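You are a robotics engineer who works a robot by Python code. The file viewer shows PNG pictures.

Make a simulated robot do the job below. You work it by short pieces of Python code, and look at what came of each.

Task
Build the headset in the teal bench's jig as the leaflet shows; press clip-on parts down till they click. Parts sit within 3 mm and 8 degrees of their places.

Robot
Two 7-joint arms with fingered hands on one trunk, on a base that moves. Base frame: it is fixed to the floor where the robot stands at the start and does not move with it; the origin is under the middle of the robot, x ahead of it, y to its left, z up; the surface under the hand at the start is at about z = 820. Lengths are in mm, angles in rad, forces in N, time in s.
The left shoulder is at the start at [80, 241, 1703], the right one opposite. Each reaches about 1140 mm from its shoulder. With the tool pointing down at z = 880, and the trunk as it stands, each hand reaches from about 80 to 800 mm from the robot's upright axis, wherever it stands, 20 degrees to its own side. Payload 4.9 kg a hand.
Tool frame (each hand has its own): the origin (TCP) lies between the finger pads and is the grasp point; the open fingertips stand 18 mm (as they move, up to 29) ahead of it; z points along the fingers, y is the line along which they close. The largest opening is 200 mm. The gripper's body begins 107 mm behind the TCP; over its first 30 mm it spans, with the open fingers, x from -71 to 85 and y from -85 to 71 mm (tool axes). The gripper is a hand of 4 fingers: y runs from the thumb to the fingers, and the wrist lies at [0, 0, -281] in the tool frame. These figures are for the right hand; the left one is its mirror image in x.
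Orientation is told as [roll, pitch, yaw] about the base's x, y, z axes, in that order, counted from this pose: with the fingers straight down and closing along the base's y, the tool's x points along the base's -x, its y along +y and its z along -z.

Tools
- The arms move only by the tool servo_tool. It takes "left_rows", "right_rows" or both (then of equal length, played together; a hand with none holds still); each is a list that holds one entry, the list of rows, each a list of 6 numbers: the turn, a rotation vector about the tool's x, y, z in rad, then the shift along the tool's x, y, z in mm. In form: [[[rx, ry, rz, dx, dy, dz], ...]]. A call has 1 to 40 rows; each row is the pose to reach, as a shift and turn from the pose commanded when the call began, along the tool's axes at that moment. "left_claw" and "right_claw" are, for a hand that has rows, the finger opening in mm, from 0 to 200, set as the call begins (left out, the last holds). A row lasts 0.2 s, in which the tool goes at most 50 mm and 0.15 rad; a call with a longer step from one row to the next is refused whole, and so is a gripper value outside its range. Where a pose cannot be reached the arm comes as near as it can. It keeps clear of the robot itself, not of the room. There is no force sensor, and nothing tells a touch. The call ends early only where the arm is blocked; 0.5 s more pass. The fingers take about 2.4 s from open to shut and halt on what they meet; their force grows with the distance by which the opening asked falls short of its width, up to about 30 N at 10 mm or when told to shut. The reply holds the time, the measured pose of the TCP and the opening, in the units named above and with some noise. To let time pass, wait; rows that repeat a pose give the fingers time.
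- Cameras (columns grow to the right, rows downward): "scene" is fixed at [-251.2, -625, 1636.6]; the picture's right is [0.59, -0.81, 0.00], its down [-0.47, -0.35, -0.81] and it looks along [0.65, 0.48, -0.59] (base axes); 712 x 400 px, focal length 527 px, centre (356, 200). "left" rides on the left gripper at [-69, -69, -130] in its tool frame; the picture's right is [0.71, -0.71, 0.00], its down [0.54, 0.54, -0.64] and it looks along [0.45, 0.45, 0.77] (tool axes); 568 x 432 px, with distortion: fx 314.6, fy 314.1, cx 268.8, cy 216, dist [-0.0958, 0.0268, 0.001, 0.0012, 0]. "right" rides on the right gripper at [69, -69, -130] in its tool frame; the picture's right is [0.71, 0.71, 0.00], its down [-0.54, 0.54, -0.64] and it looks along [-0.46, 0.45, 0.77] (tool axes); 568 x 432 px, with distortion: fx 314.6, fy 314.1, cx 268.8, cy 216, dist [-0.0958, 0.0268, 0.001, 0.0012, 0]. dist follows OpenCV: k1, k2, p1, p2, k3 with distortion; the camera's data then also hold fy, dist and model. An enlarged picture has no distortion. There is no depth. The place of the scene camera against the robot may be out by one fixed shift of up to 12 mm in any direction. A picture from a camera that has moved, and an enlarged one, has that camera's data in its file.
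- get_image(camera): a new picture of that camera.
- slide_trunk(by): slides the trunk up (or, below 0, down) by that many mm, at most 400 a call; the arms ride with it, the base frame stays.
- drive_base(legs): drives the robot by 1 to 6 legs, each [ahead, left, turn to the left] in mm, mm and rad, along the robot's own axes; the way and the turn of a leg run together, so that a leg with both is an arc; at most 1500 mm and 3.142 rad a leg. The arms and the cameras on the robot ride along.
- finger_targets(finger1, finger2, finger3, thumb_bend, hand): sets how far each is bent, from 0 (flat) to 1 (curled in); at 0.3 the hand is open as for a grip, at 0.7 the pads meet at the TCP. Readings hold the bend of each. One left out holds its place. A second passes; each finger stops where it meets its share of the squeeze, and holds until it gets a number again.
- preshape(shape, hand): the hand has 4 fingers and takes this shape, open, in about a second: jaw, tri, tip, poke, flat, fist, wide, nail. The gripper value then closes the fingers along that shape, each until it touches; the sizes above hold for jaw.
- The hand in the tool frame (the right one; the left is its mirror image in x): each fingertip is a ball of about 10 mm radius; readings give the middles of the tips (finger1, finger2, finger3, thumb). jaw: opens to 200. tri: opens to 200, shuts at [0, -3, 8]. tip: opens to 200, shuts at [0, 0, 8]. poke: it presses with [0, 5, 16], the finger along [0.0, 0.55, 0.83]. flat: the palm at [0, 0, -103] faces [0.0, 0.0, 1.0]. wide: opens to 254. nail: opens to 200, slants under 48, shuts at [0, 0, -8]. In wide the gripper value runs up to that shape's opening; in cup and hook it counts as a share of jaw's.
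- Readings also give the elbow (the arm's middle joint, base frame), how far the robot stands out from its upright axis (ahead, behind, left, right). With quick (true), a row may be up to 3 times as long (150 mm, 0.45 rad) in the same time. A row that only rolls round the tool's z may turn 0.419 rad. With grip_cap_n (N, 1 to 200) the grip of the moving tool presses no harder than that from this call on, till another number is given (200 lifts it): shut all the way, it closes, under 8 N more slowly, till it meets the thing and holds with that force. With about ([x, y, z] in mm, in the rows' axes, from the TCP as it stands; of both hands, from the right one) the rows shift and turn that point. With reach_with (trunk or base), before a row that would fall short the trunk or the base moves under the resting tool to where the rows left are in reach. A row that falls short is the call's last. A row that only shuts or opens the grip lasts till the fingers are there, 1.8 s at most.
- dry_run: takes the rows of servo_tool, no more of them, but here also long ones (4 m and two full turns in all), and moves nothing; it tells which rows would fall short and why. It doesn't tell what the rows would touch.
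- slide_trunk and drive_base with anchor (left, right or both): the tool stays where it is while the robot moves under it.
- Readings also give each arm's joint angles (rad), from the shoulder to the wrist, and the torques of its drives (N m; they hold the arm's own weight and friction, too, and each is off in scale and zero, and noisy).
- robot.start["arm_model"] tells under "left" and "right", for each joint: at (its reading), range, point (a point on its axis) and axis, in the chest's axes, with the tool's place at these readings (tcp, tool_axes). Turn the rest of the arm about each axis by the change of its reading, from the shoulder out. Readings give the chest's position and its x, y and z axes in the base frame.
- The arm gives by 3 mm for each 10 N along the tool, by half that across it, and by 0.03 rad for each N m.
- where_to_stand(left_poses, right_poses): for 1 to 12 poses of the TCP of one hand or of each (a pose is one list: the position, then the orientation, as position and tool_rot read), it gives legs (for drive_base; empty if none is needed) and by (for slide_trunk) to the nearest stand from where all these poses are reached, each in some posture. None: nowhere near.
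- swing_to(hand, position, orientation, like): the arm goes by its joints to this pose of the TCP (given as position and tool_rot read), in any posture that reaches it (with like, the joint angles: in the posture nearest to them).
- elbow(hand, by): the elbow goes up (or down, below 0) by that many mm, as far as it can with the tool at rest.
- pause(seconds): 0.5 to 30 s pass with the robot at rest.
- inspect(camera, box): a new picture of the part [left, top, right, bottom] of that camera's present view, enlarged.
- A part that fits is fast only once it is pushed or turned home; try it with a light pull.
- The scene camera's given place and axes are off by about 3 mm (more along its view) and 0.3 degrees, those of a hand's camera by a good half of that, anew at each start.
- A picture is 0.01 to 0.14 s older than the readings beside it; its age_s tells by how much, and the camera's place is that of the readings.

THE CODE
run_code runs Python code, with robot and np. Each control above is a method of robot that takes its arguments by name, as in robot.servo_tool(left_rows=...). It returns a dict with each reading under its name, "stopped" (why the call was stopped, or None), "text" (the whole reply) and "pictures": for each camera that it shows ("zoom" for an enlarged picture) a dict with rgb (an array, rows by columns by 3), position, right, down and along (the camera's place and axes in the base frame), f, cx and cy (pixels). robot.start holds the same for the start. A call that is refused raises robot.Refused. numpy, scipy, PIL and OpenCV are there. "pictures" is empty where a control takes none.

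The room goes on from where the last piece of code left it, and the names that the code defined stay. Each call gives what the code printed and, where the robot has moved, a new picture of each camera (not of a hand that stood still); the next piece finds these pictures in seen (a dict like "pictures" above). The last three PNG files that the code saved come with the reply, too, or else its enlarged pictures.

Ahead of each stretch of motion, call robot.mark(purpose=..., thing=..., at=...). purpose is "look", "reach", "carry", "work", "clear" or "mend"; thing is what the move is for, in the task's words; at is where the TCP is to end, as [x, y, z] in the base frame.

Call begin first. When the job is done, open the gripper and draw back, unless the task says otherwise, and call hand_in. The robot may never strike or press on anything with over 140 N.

Request:
begin()

```text
The code runs in /workdir/runs/start0.
t: 0.0
left_position: [679.7, 410.3, 1157.6]
left_tool_rot: [-0.001, 0.002, -0.001]
left_width: 199.7
left_shape: jaw
left_bend: [0.3, 0.3, 0.3, 0.3]
left_fingertips: [[-110.6, 0.1, 7.7], [0.5, 109.7, 7.7], [109.7, 0.3, 7.1], [0.5, -110.0, 8.3]]
left_joint angles: [0.185, 0.431, 0.126, 1.557, -0.056, -1.981, 1.25]
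left_joint torques: [-1.23, 21.95, -1.44, 8.29, -0.14, 0.0, 0.12]
left_elbow: [298.5, 287.4, 1313.8]
right_position: [652.5, -185.7, 1143.4]
right_tool_rot: [-0.001, 0.001, 0.0]
right_width: 200.1
right_shape: jaw
right_bend: [0.3, 0.3, 0.3, 0.3]
right_fingertips: [[108.4, -0.3, 7.8], [-0.5, 108.4, 7.8], [-109.5, 0.1, 7.7], [0.4, -110.3, 7.6]]
right_joint angles: [-0.047, 0.314, -0.063, 1.693, 0.021, -2.002, -1.456]
right_joint torques: [-0.78, 23.11, -2.02, 12.16, 0.09, -0.41, -0.34]
right_elbow: [258.8, -228.4, 1292.4]
trunk travel left (down, up): [-721.0, 119.0]
robot x, y, heading: [-1.7, -3.1, 0.0]
stands out: [801.0, 300.0, 531.0, 322.0]
chest position: [6.9, 1.4, 1703.0]
chest axes: [[1.0, 0.0, -0.0043], [0.0, 1.0, -0.0006], [0.0043, 0.0006, 1.0]]
at 0 s; pictures: scene, right, left
```

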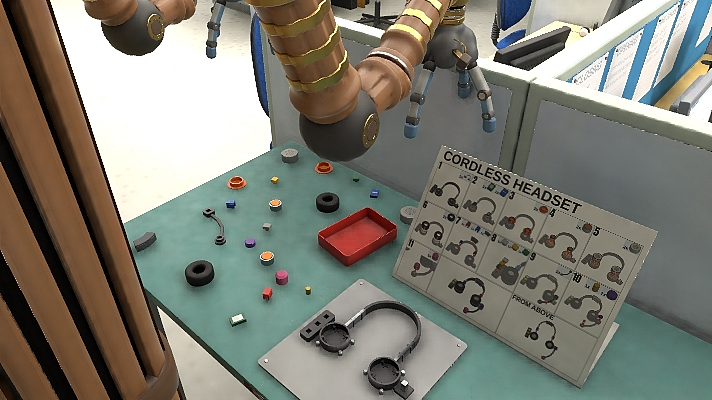

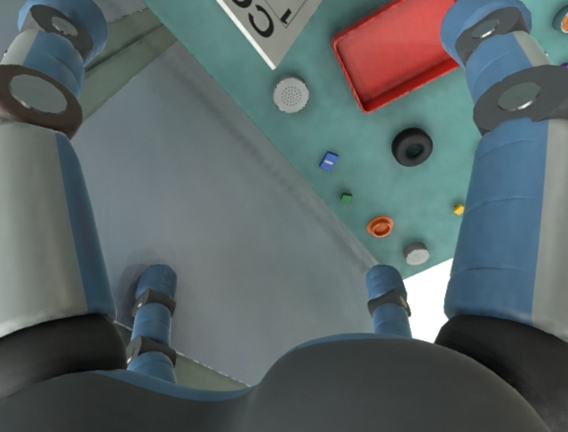

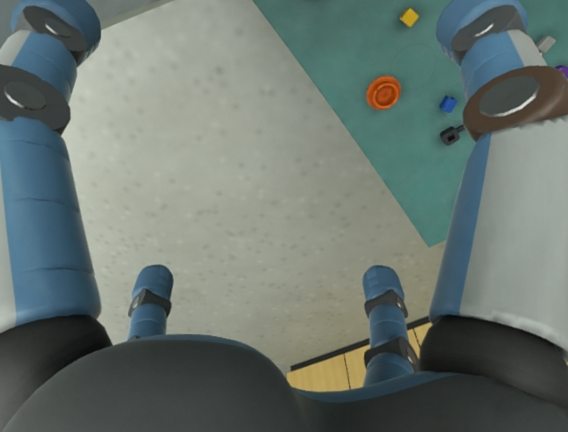

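```python
import numpy as np, cv2
from PIL import Image
def save(p,name,scale=1):
    im=Image.fromarray(np.asarray(p['rgb']).astype(np.uint8))
    if scale!=1: im=im.resize((int(im.width*scale),int(im.height*scale)),Image.LANCZOS)
    im.save(name)
r=robot.inspect(camera='scene',box=[385,135,665,395])
print(r['text'])
p=r['pictures']['zoom']; print({k:(v if k!='rgb' else v.shape) for k,v in p.items()})
save(p,'leaf.png')
for k,p in robot.start['pictures'].items(): print(k,{kk:(v if kk!='rgb' else v.shape) for kk,v in p.items()})
print(robot.start.keys())
print(robot.start['arm_model'])
```

```text
1.54 times; it has an f, cx and cy of its own
{'position': array([-251.2, -625. , 1636.6]), 'right': array([ 0.5924, -0.8056,  0.    ]), 'down': array([-0.4716, -0.3468, -0.8107]), 'along': array([ 0.6532,  0.4803, -0.5854]), 'f': 811.3, 'cx': 164.3, 'cy': 100.0, 'age_s': 0.045, 'rgb': (400, 712, 3)}
scene {'position': array([-251.2, -625. , 1636.6]), 'right': array([ 0.5924, -0.8056,  0.    ]), 'down': array([-0.4716, -0.3468, -0.8107]), 'along': array([ 0.6532,  0.4803, -0.5854]), 'f': 527.4, 'cx': 356.0, 'cy': 200.0, 'age_s': 0.045, 'rgb': (400, 712, 3)}
right {'position': array([ 581.6, -252.8, 1272.7]), 'right': array([-7.071e-01,  7.071e-01, -1.000e-04]), 'down': array([0.5425, 0.5427, 0.6413]), 'along': array([ 0.4535,  0.4534, -0.7673]), 'f': 314.6, 'cx': 268.8, 'cy': 216.0, 'fy': 314.1, 'dist': array([-0.0958,  0.0268,  0.001 ,  0.0012,  0.    ]), 'model': 'radial', 'age_s': 0.03, 'rgb': (432, 568, 3)}
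left {'position': array([ 747.3,  341.6, 1287.4]), 'right': array([-0.708 , -0.7062,  0.0018]), 'down': array([-0.5402,  0.5432,  0.6428]), 'along': array([-0.4548,  0.4542, -0.7661]), 'f': 314.6, 'cx': 268.8, 'cy': 216.0, 'fy': 314.1, 'dist': array([-0.0958,  0.0268,  0.001 ,  0.0012,  0.    ]), 'model': 'radial', 'age_s': 0.027, 'rgb': (432, 568, 3)}
dict_keys(['stopped', 'text', 't', 'left_position', 'left_tool_rot', 'left_width', 'left_shape', 'left_bend', 'left_fingertips', 'left_joint angles', 'left_joint torques', 'left_elbow', 'right_position', 'right_tool_rot', 'right_width', 'right_shape', 'right_bend', 'right_fingertips', 'right_joint angles', 'right_joint torques', 'right_elbow', 'trunk travel left (down, up)', 'robot x, y, heading', 'stands out', 'chest position', 'chest axes', 'pictures', 'arm_model'])
{'left': {'at': [0.18431, 0.4311, 0.12497, 1.55631, -0.0555, -1.9813, 1.24948], 'range': [[-1.8675, 1.8675], [-1.15192, 2.16421], [-2.56563, 2.56563], [0.03491, 2.56563], [-2.86234, 2.86234], [-2.00713, 2.00713], [-3.00197, 3.00197]], 'point': [[72.2, 239.8, 110.9], [72.7, 239.9, 0.6], [128.3, 250.2, -121.0], [293.8, 286.3, -387.5], [425.0, 327.4, -371.8], [668.5, 408.4, -258.0], [669.0, 408.4, -328.0]], 'axis': [[-0.0043, -0.0006, 1.0], [0.1833, -0.9831, 0.0002], [-0.4146, -0.0772, 0.9067], [0.2929, -0.9547, 0.0527], [-0.8675, -0.2885, -0.4053], [0.3148, -0.9492, 0.0019], [-0.0071, -0.0003, 1.0]], 'slides': [False, False, False, False, False, False, False], 'tcp': [670.5, 408.5, -538.7], 'tool_axes': [[-1.0, 0.0011, -0.0071], [0.0011, 1.0, 0.0003], [0.0071, 0.0003, -1.0]]}, 'right': {'at': [-0.04712, 0.31364, -0.06318, 1.6921, 0.02112, -2.00189, -1.45473], 'range': [[-1.8675, 1.8675], [-1.15192, 2.16421], [-2.56563, 2.56563], [0.03491, 2.56563], [-2.86234, 2.86234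], [-2.00713, 2.00713], [-3.00197, 3.00197]], 'point': [[72.2, -242.1, 110.6], [72.7, -242.0, 0.3], [114.6, -240.0, -127.1], [251.4, -230.8, -411.6], [387.8, -215.8, -392.9], [640.2, -186.3, -273.7], [640.7, -186.3, -343.7]], 'axis': [[0.0043, 0.0006, -1.0], [0.0471, -0.9989, -0.0004], [0.3123, 0.0151, -0.9499], [0.1069, -0.9941, 0.0193], [0.8992, 0.1049, 0.4247], [0.1158, -0.9933, 0.0002], [0.0076, 0.0007, -1.0]], 'slides': [False, False, False, False, False, False, False], 'tcp': [642.3, -186.1, -554.4], 'tool_axes': [[-1.0, -0.0001, -0.0076], [-0.0001, 1.0, 0.0007], [0.0076, 0.0007, -1.0]]}}
at 0 s; pictures: leaf.png
```

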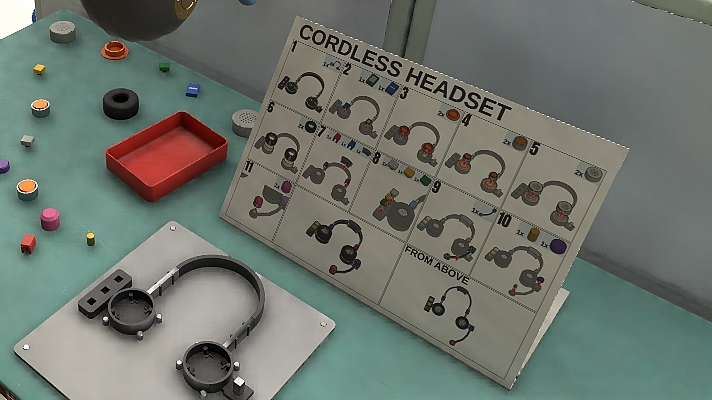

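```python
def zoom(cam,box):
    return robot.inspect(camera=cam,box=[int(b) for b in box])['pictures']['zoom']
def zc(cx,cy,w=118,cam='scene'):
    h=w*400/712 if cam=='scene' else w*432/568
    return zoom(cam,[cx-w/2,cy-h/2,cx+w/2,cy+h/2])
save(zc(478,197),'a.png',2)
save(zc(550,228),'b.png',2)
save(zc(603,258),'c.png',2)
```

```text
at 0 s; pictures: a.png, b.png, c.png
```

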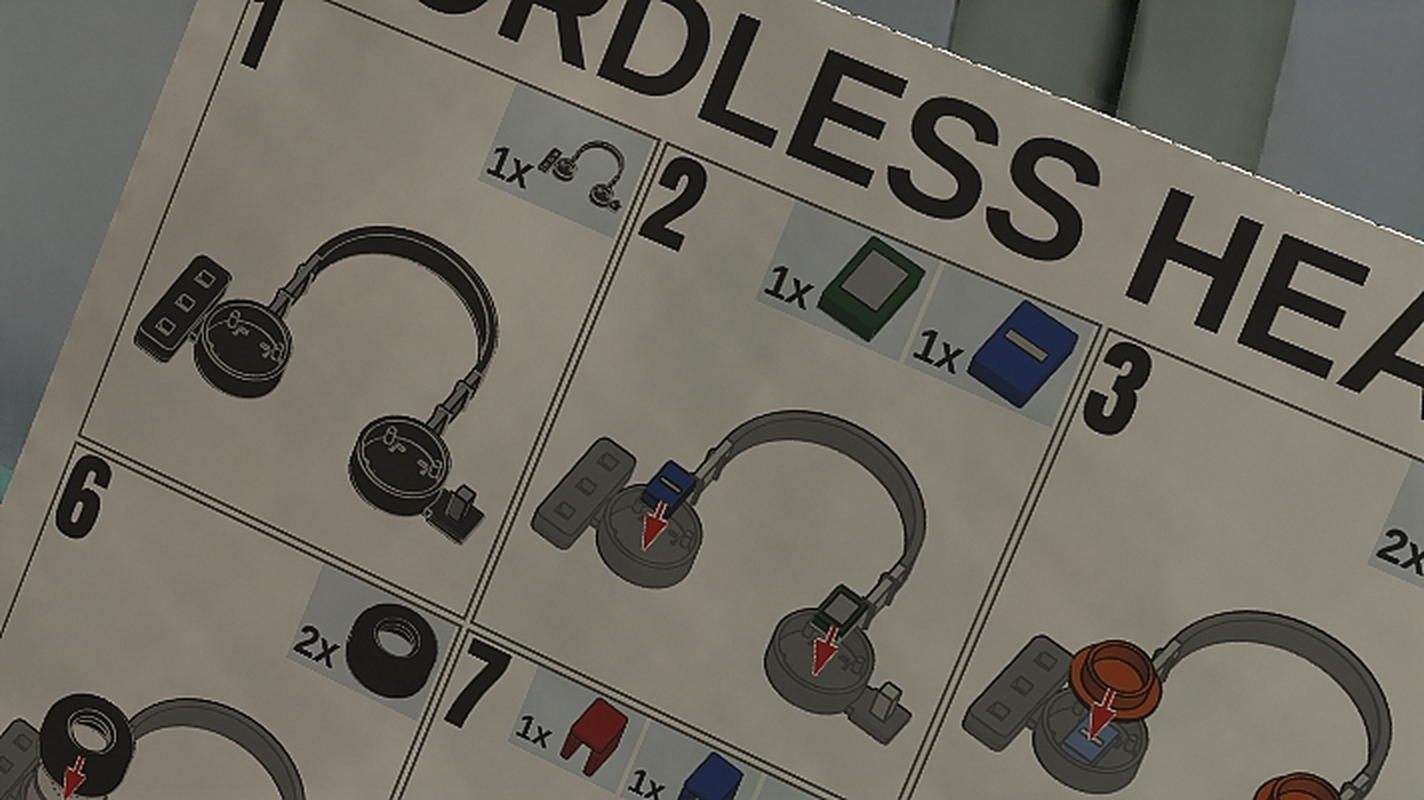

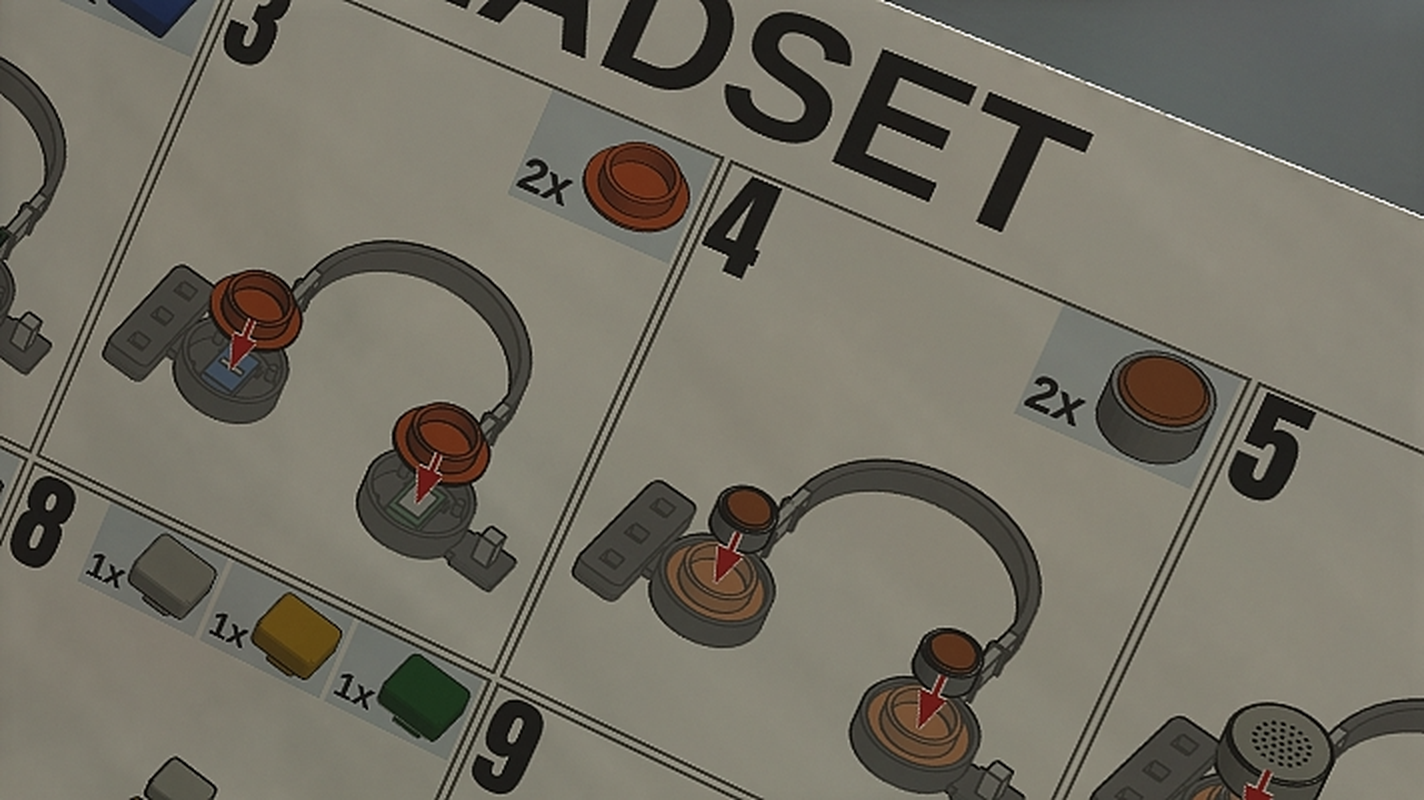

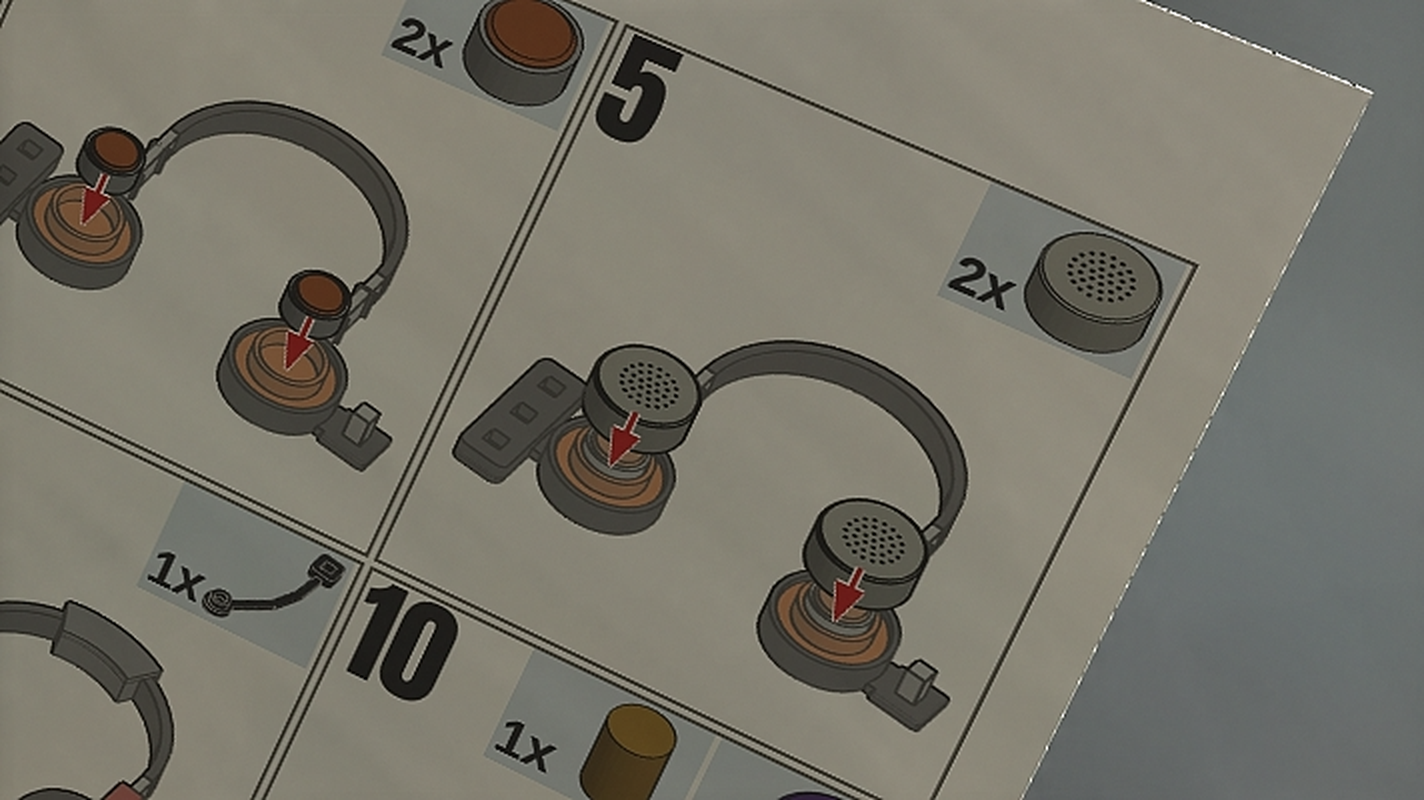

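```python
save(zc(455,240),'a.png',2)
save(zc(530,268),'b.png',2)
save(zc(590,298),'c.png',2)
```

```text
at 0 s; pictures: a.png, b.png, c.png
```

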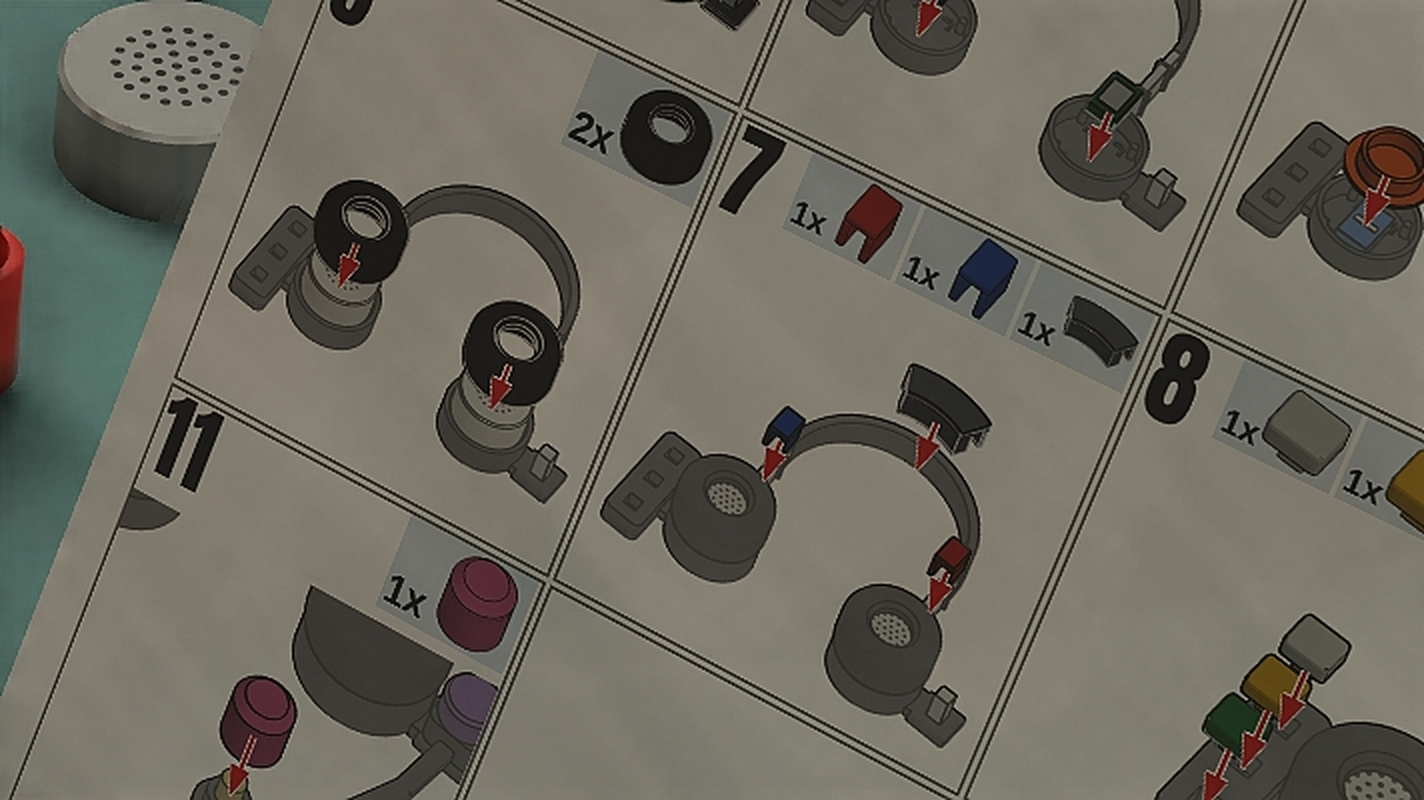

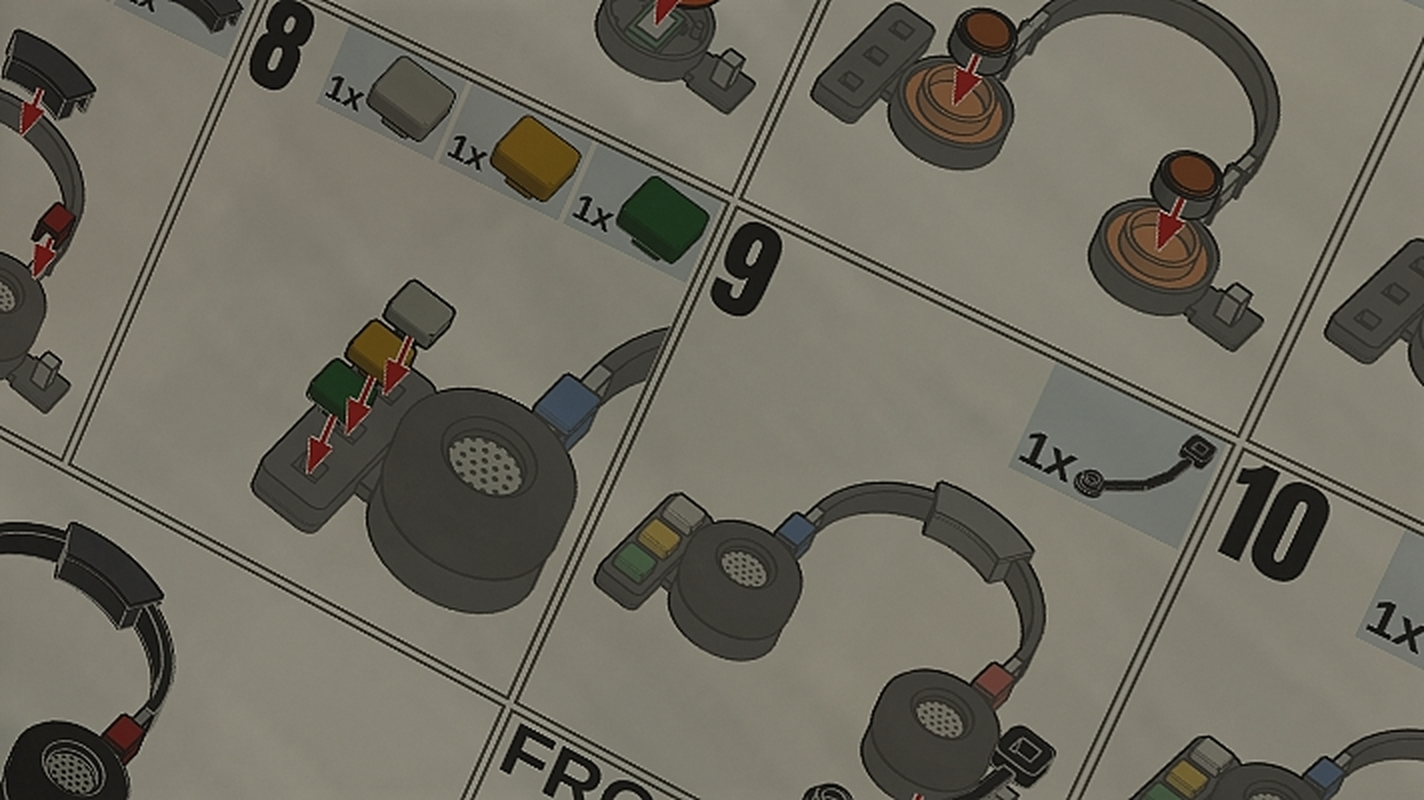

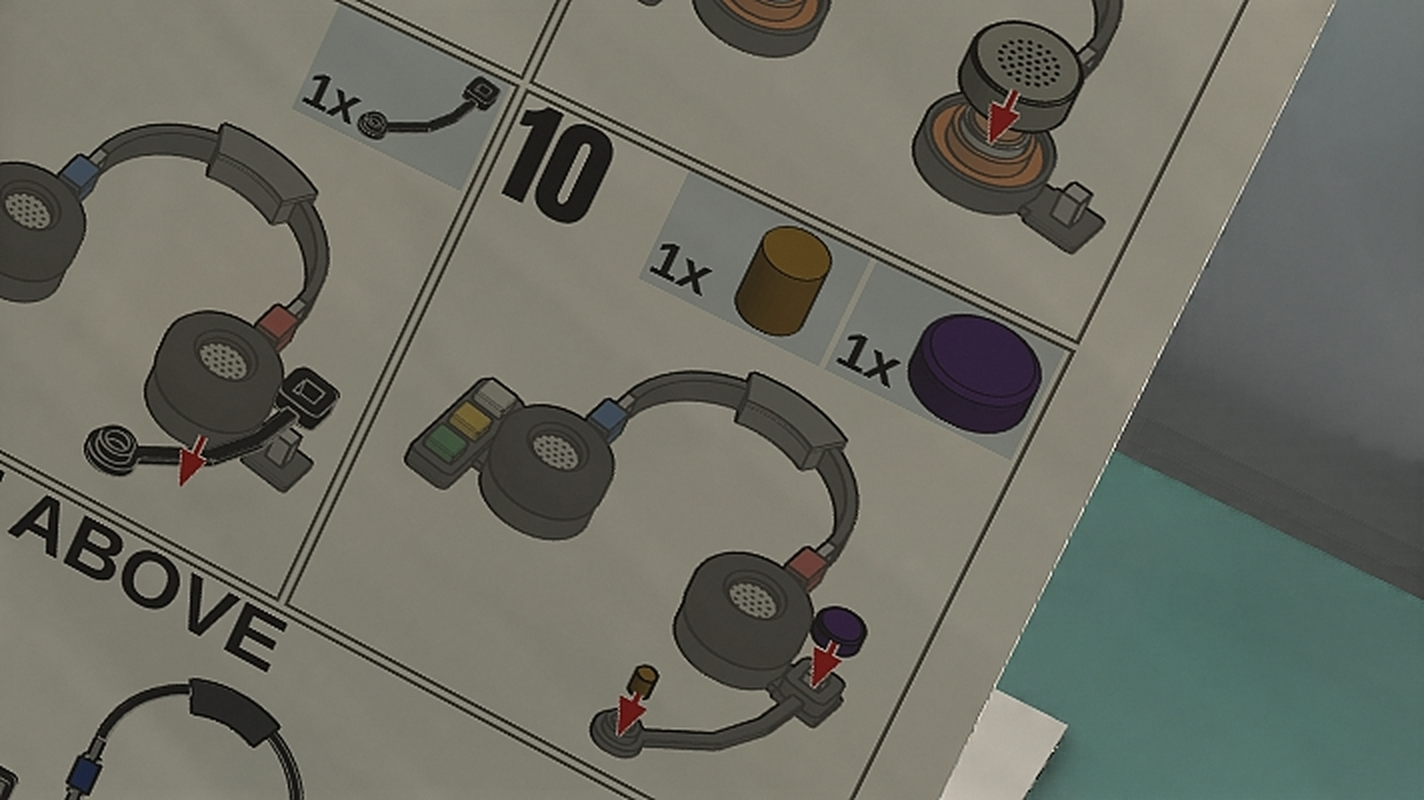

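```python
save(zc(445,276),'a.png',2)
save(zc(480,300),'b.png',2)
save(zc(545,335),'c.png',2)
```

```text
at 0 s; pictures: a.png, b.png, c.png
```

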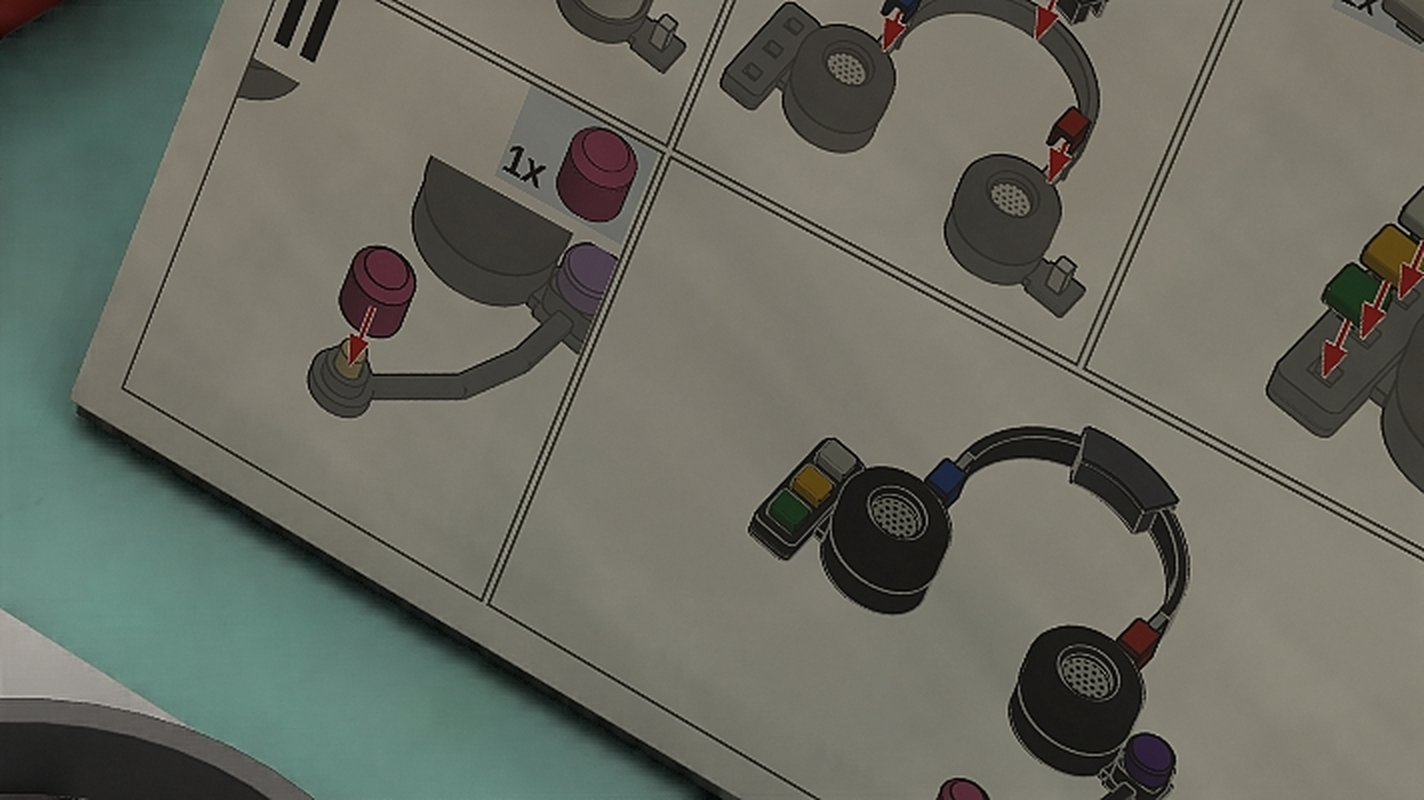

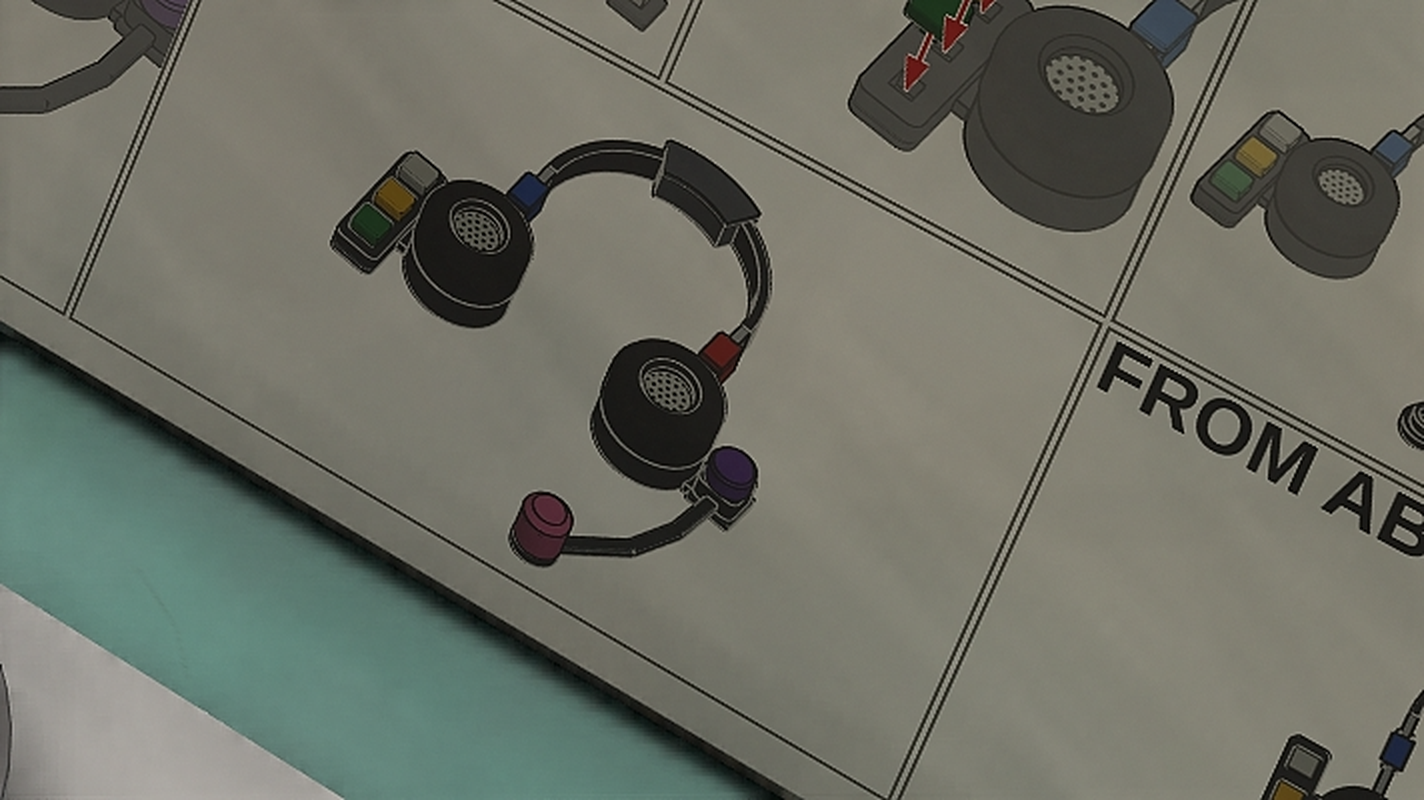

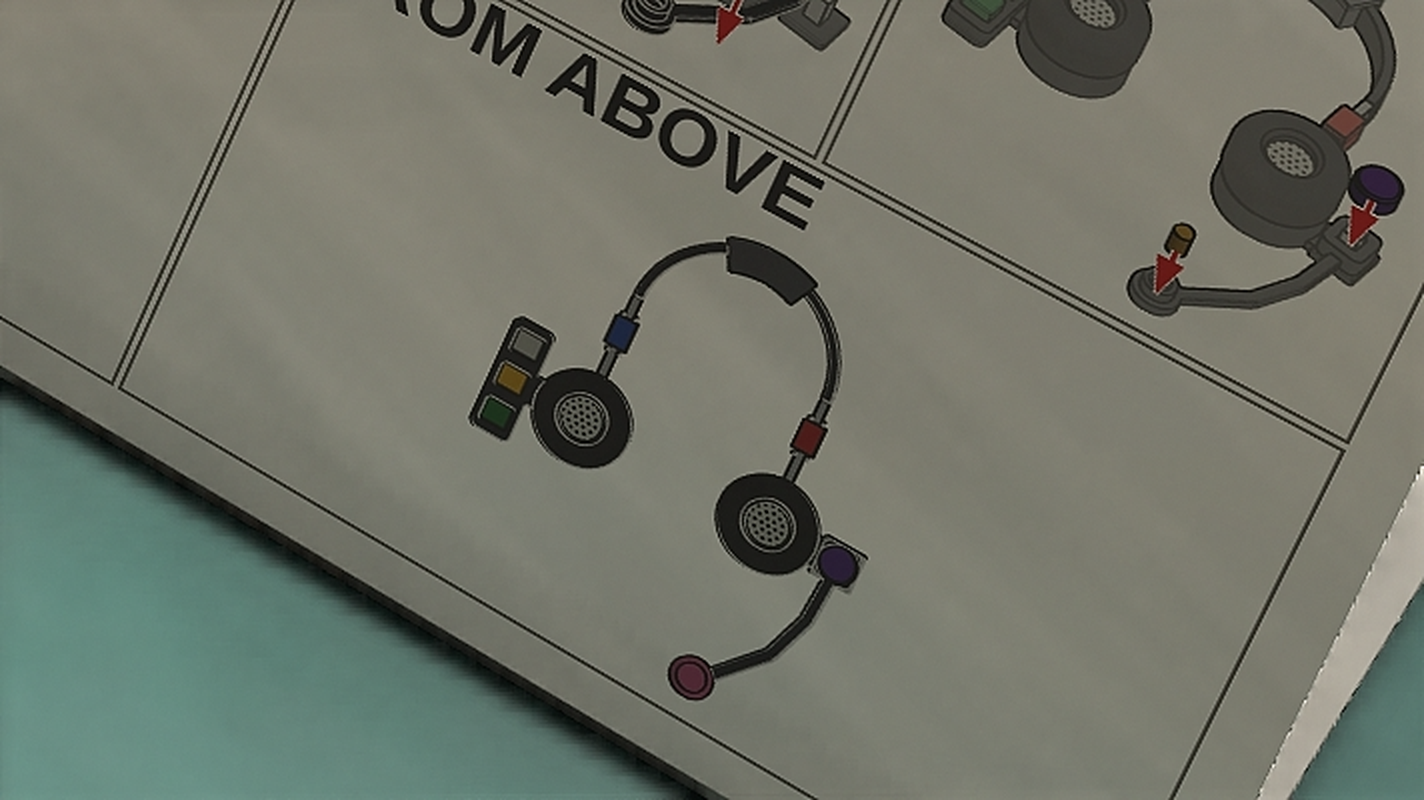

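```python
save(zc(340,335),'a.png',2)
save(zc(392,370),'b.png',2)
save(zc(385,325),'c.png',2)
```

```text
Traceback (most recent call last):
  File "code5", line 3, in <module>
    save(zc(392,370),'b.png',2)
         ~~^^^^^^^^^
  File "code2", line 6, in zc
    return zoom(cam,[cx-w/2,cy-h/2,cx+w/2,cy+h/2])
  File "code2", line 3, in zoom
    return robot.inspect(camera=cam,box=[int(b) for b in box])['pictures']['zoom']
           ~~~~~~~~~~~~~^^^^^^^^^^^^^^^^^^^^^^^^^^^^^^^^^^^^^^
Refused: 403 is not a number from 0 to 400
at 0 s; pictures: a.png
```

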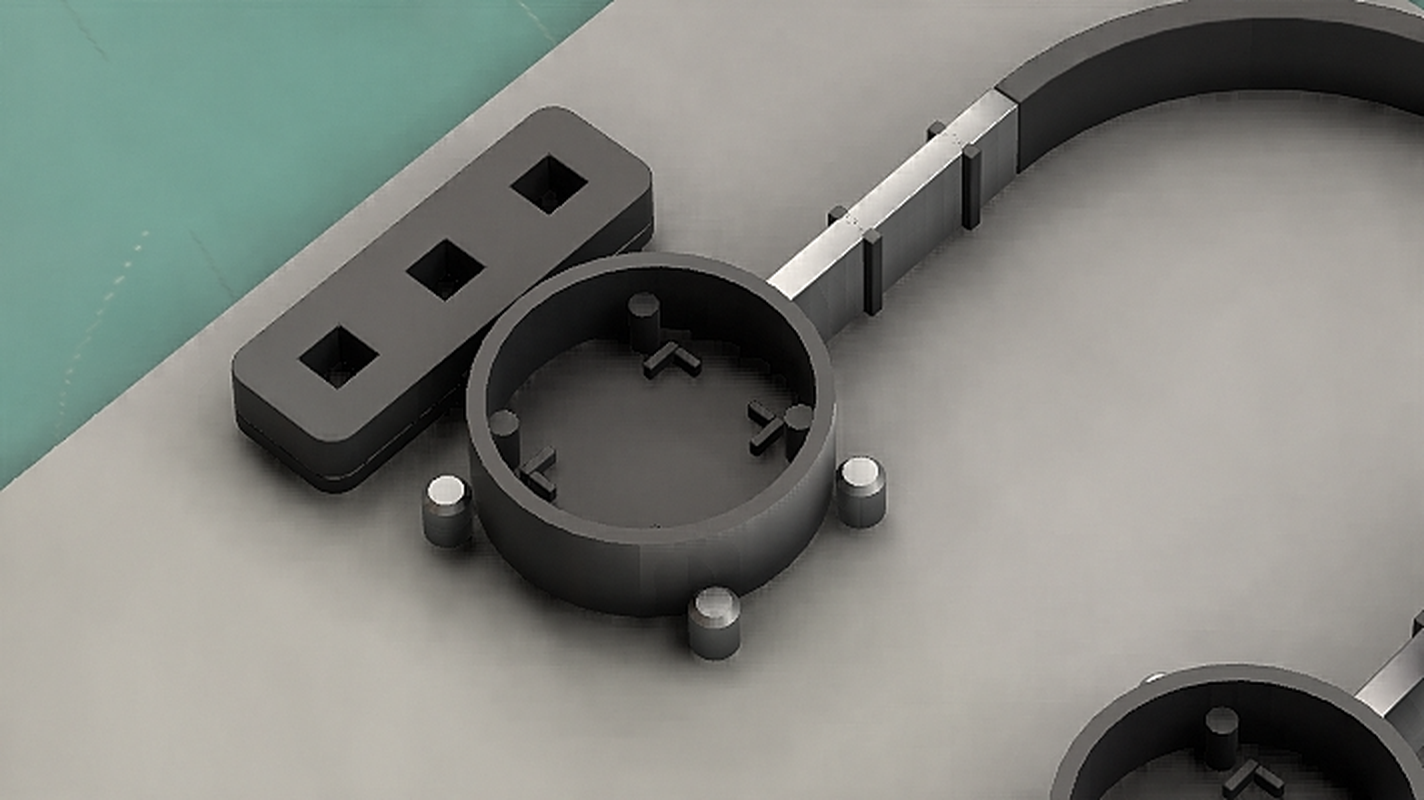

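```python
save(zc(270,295),'a.png',2)
save(zc(185,250),'b.png',2)
save(zc(258,232),'c.png',2)
```

```text
at 0 s; pictures: a.png, b.png, c.png
```

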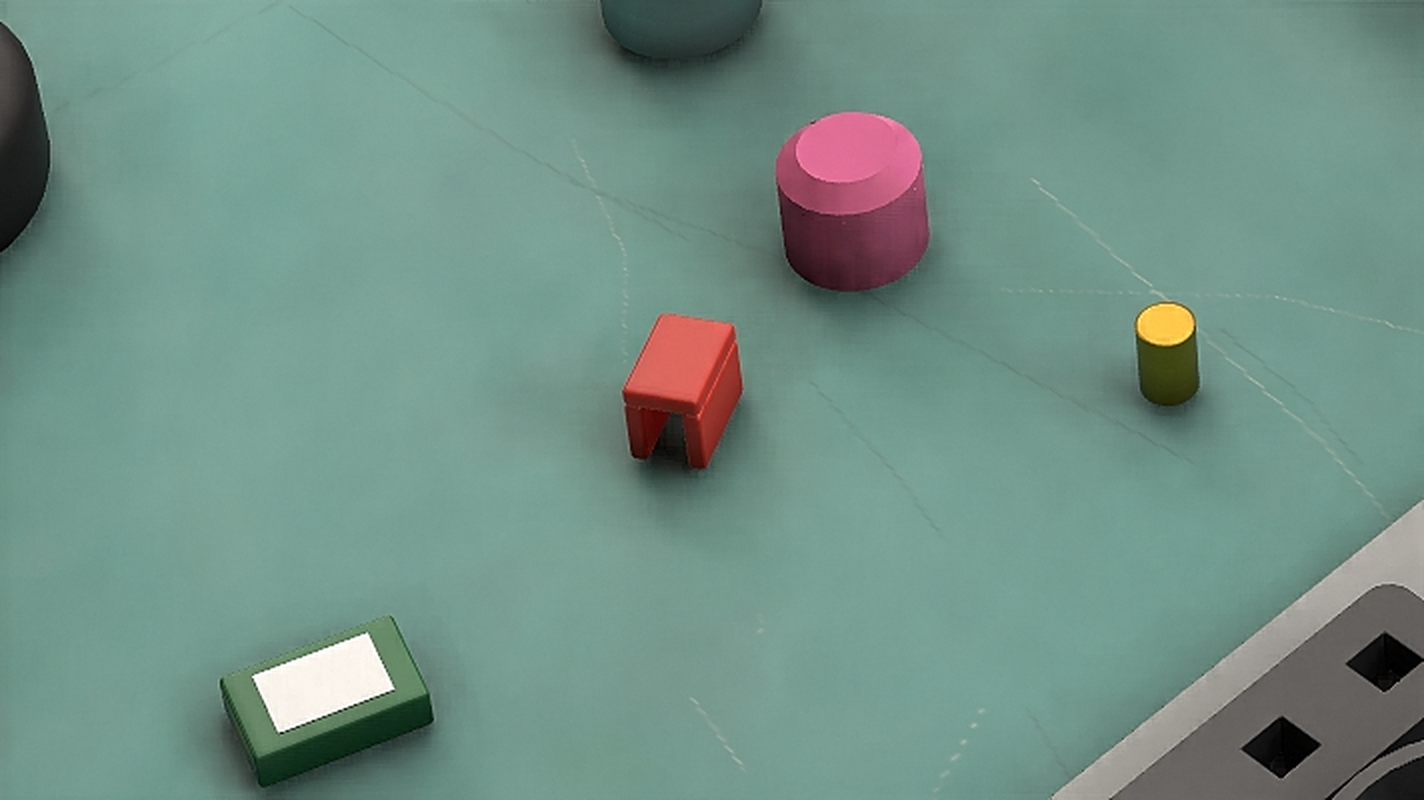

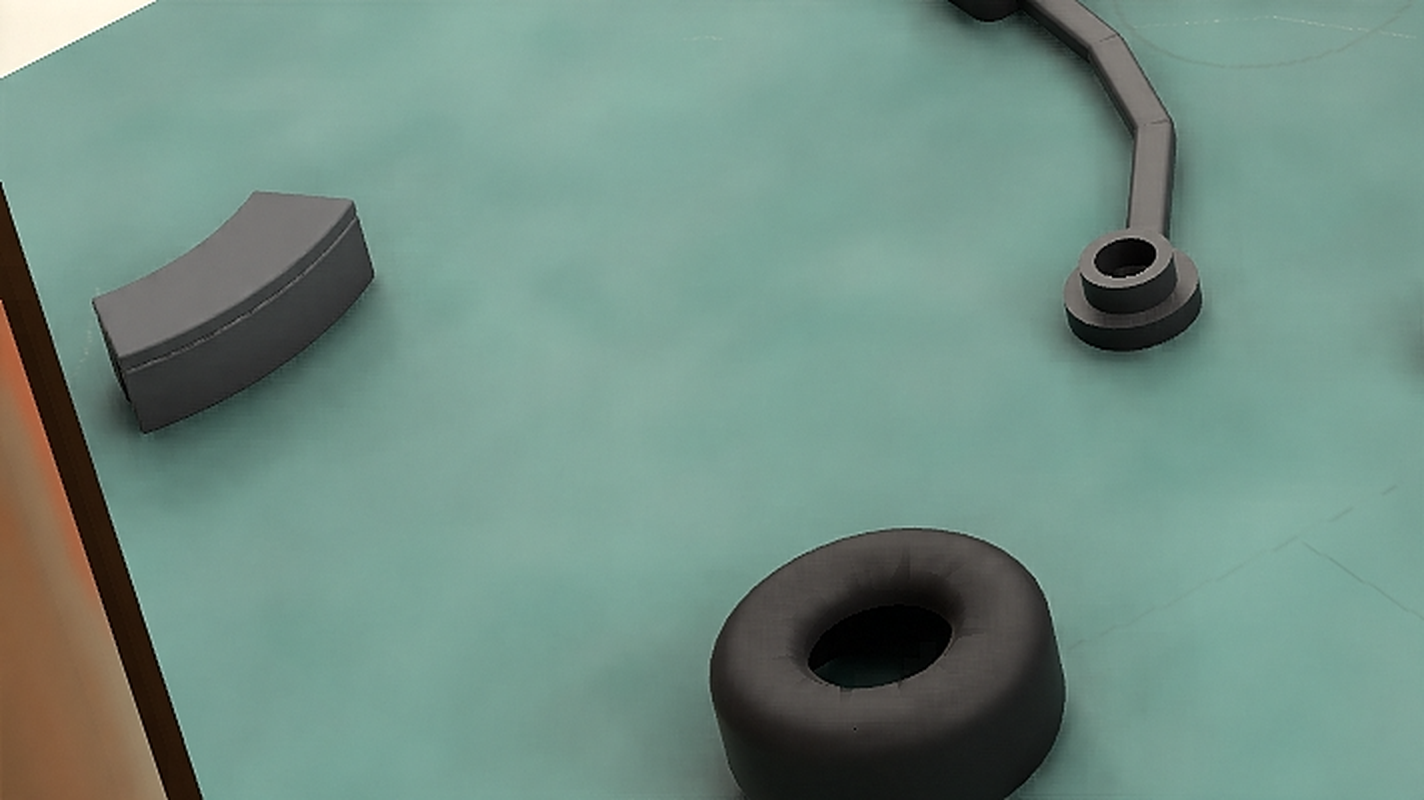

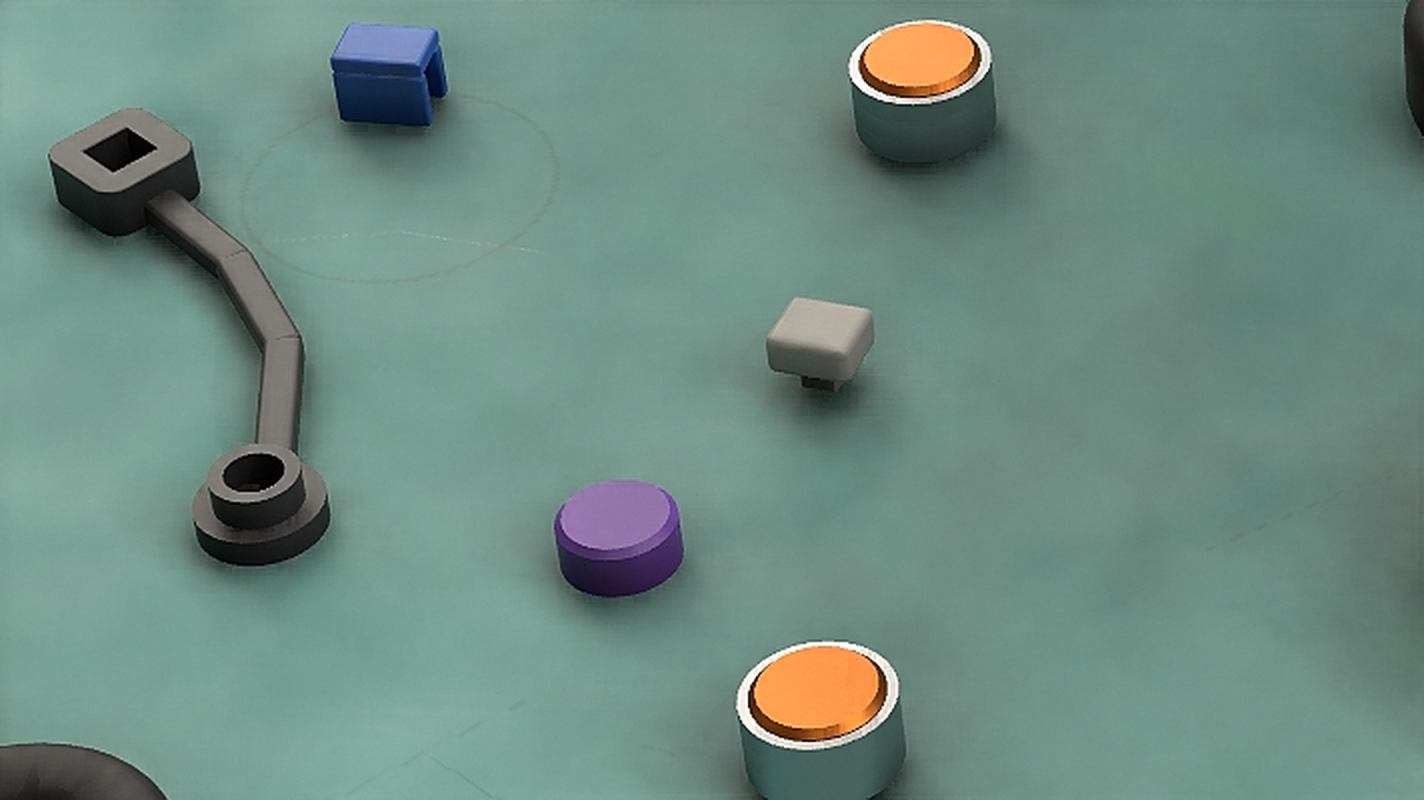

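```python
save(zc(275,180),'a.png',2)
save(zc(360,195),'b.png',2)
save(zc(370,235),'c.png',2)
```

```text
at 0 s; pictures: a.png, b.png, c.png
```

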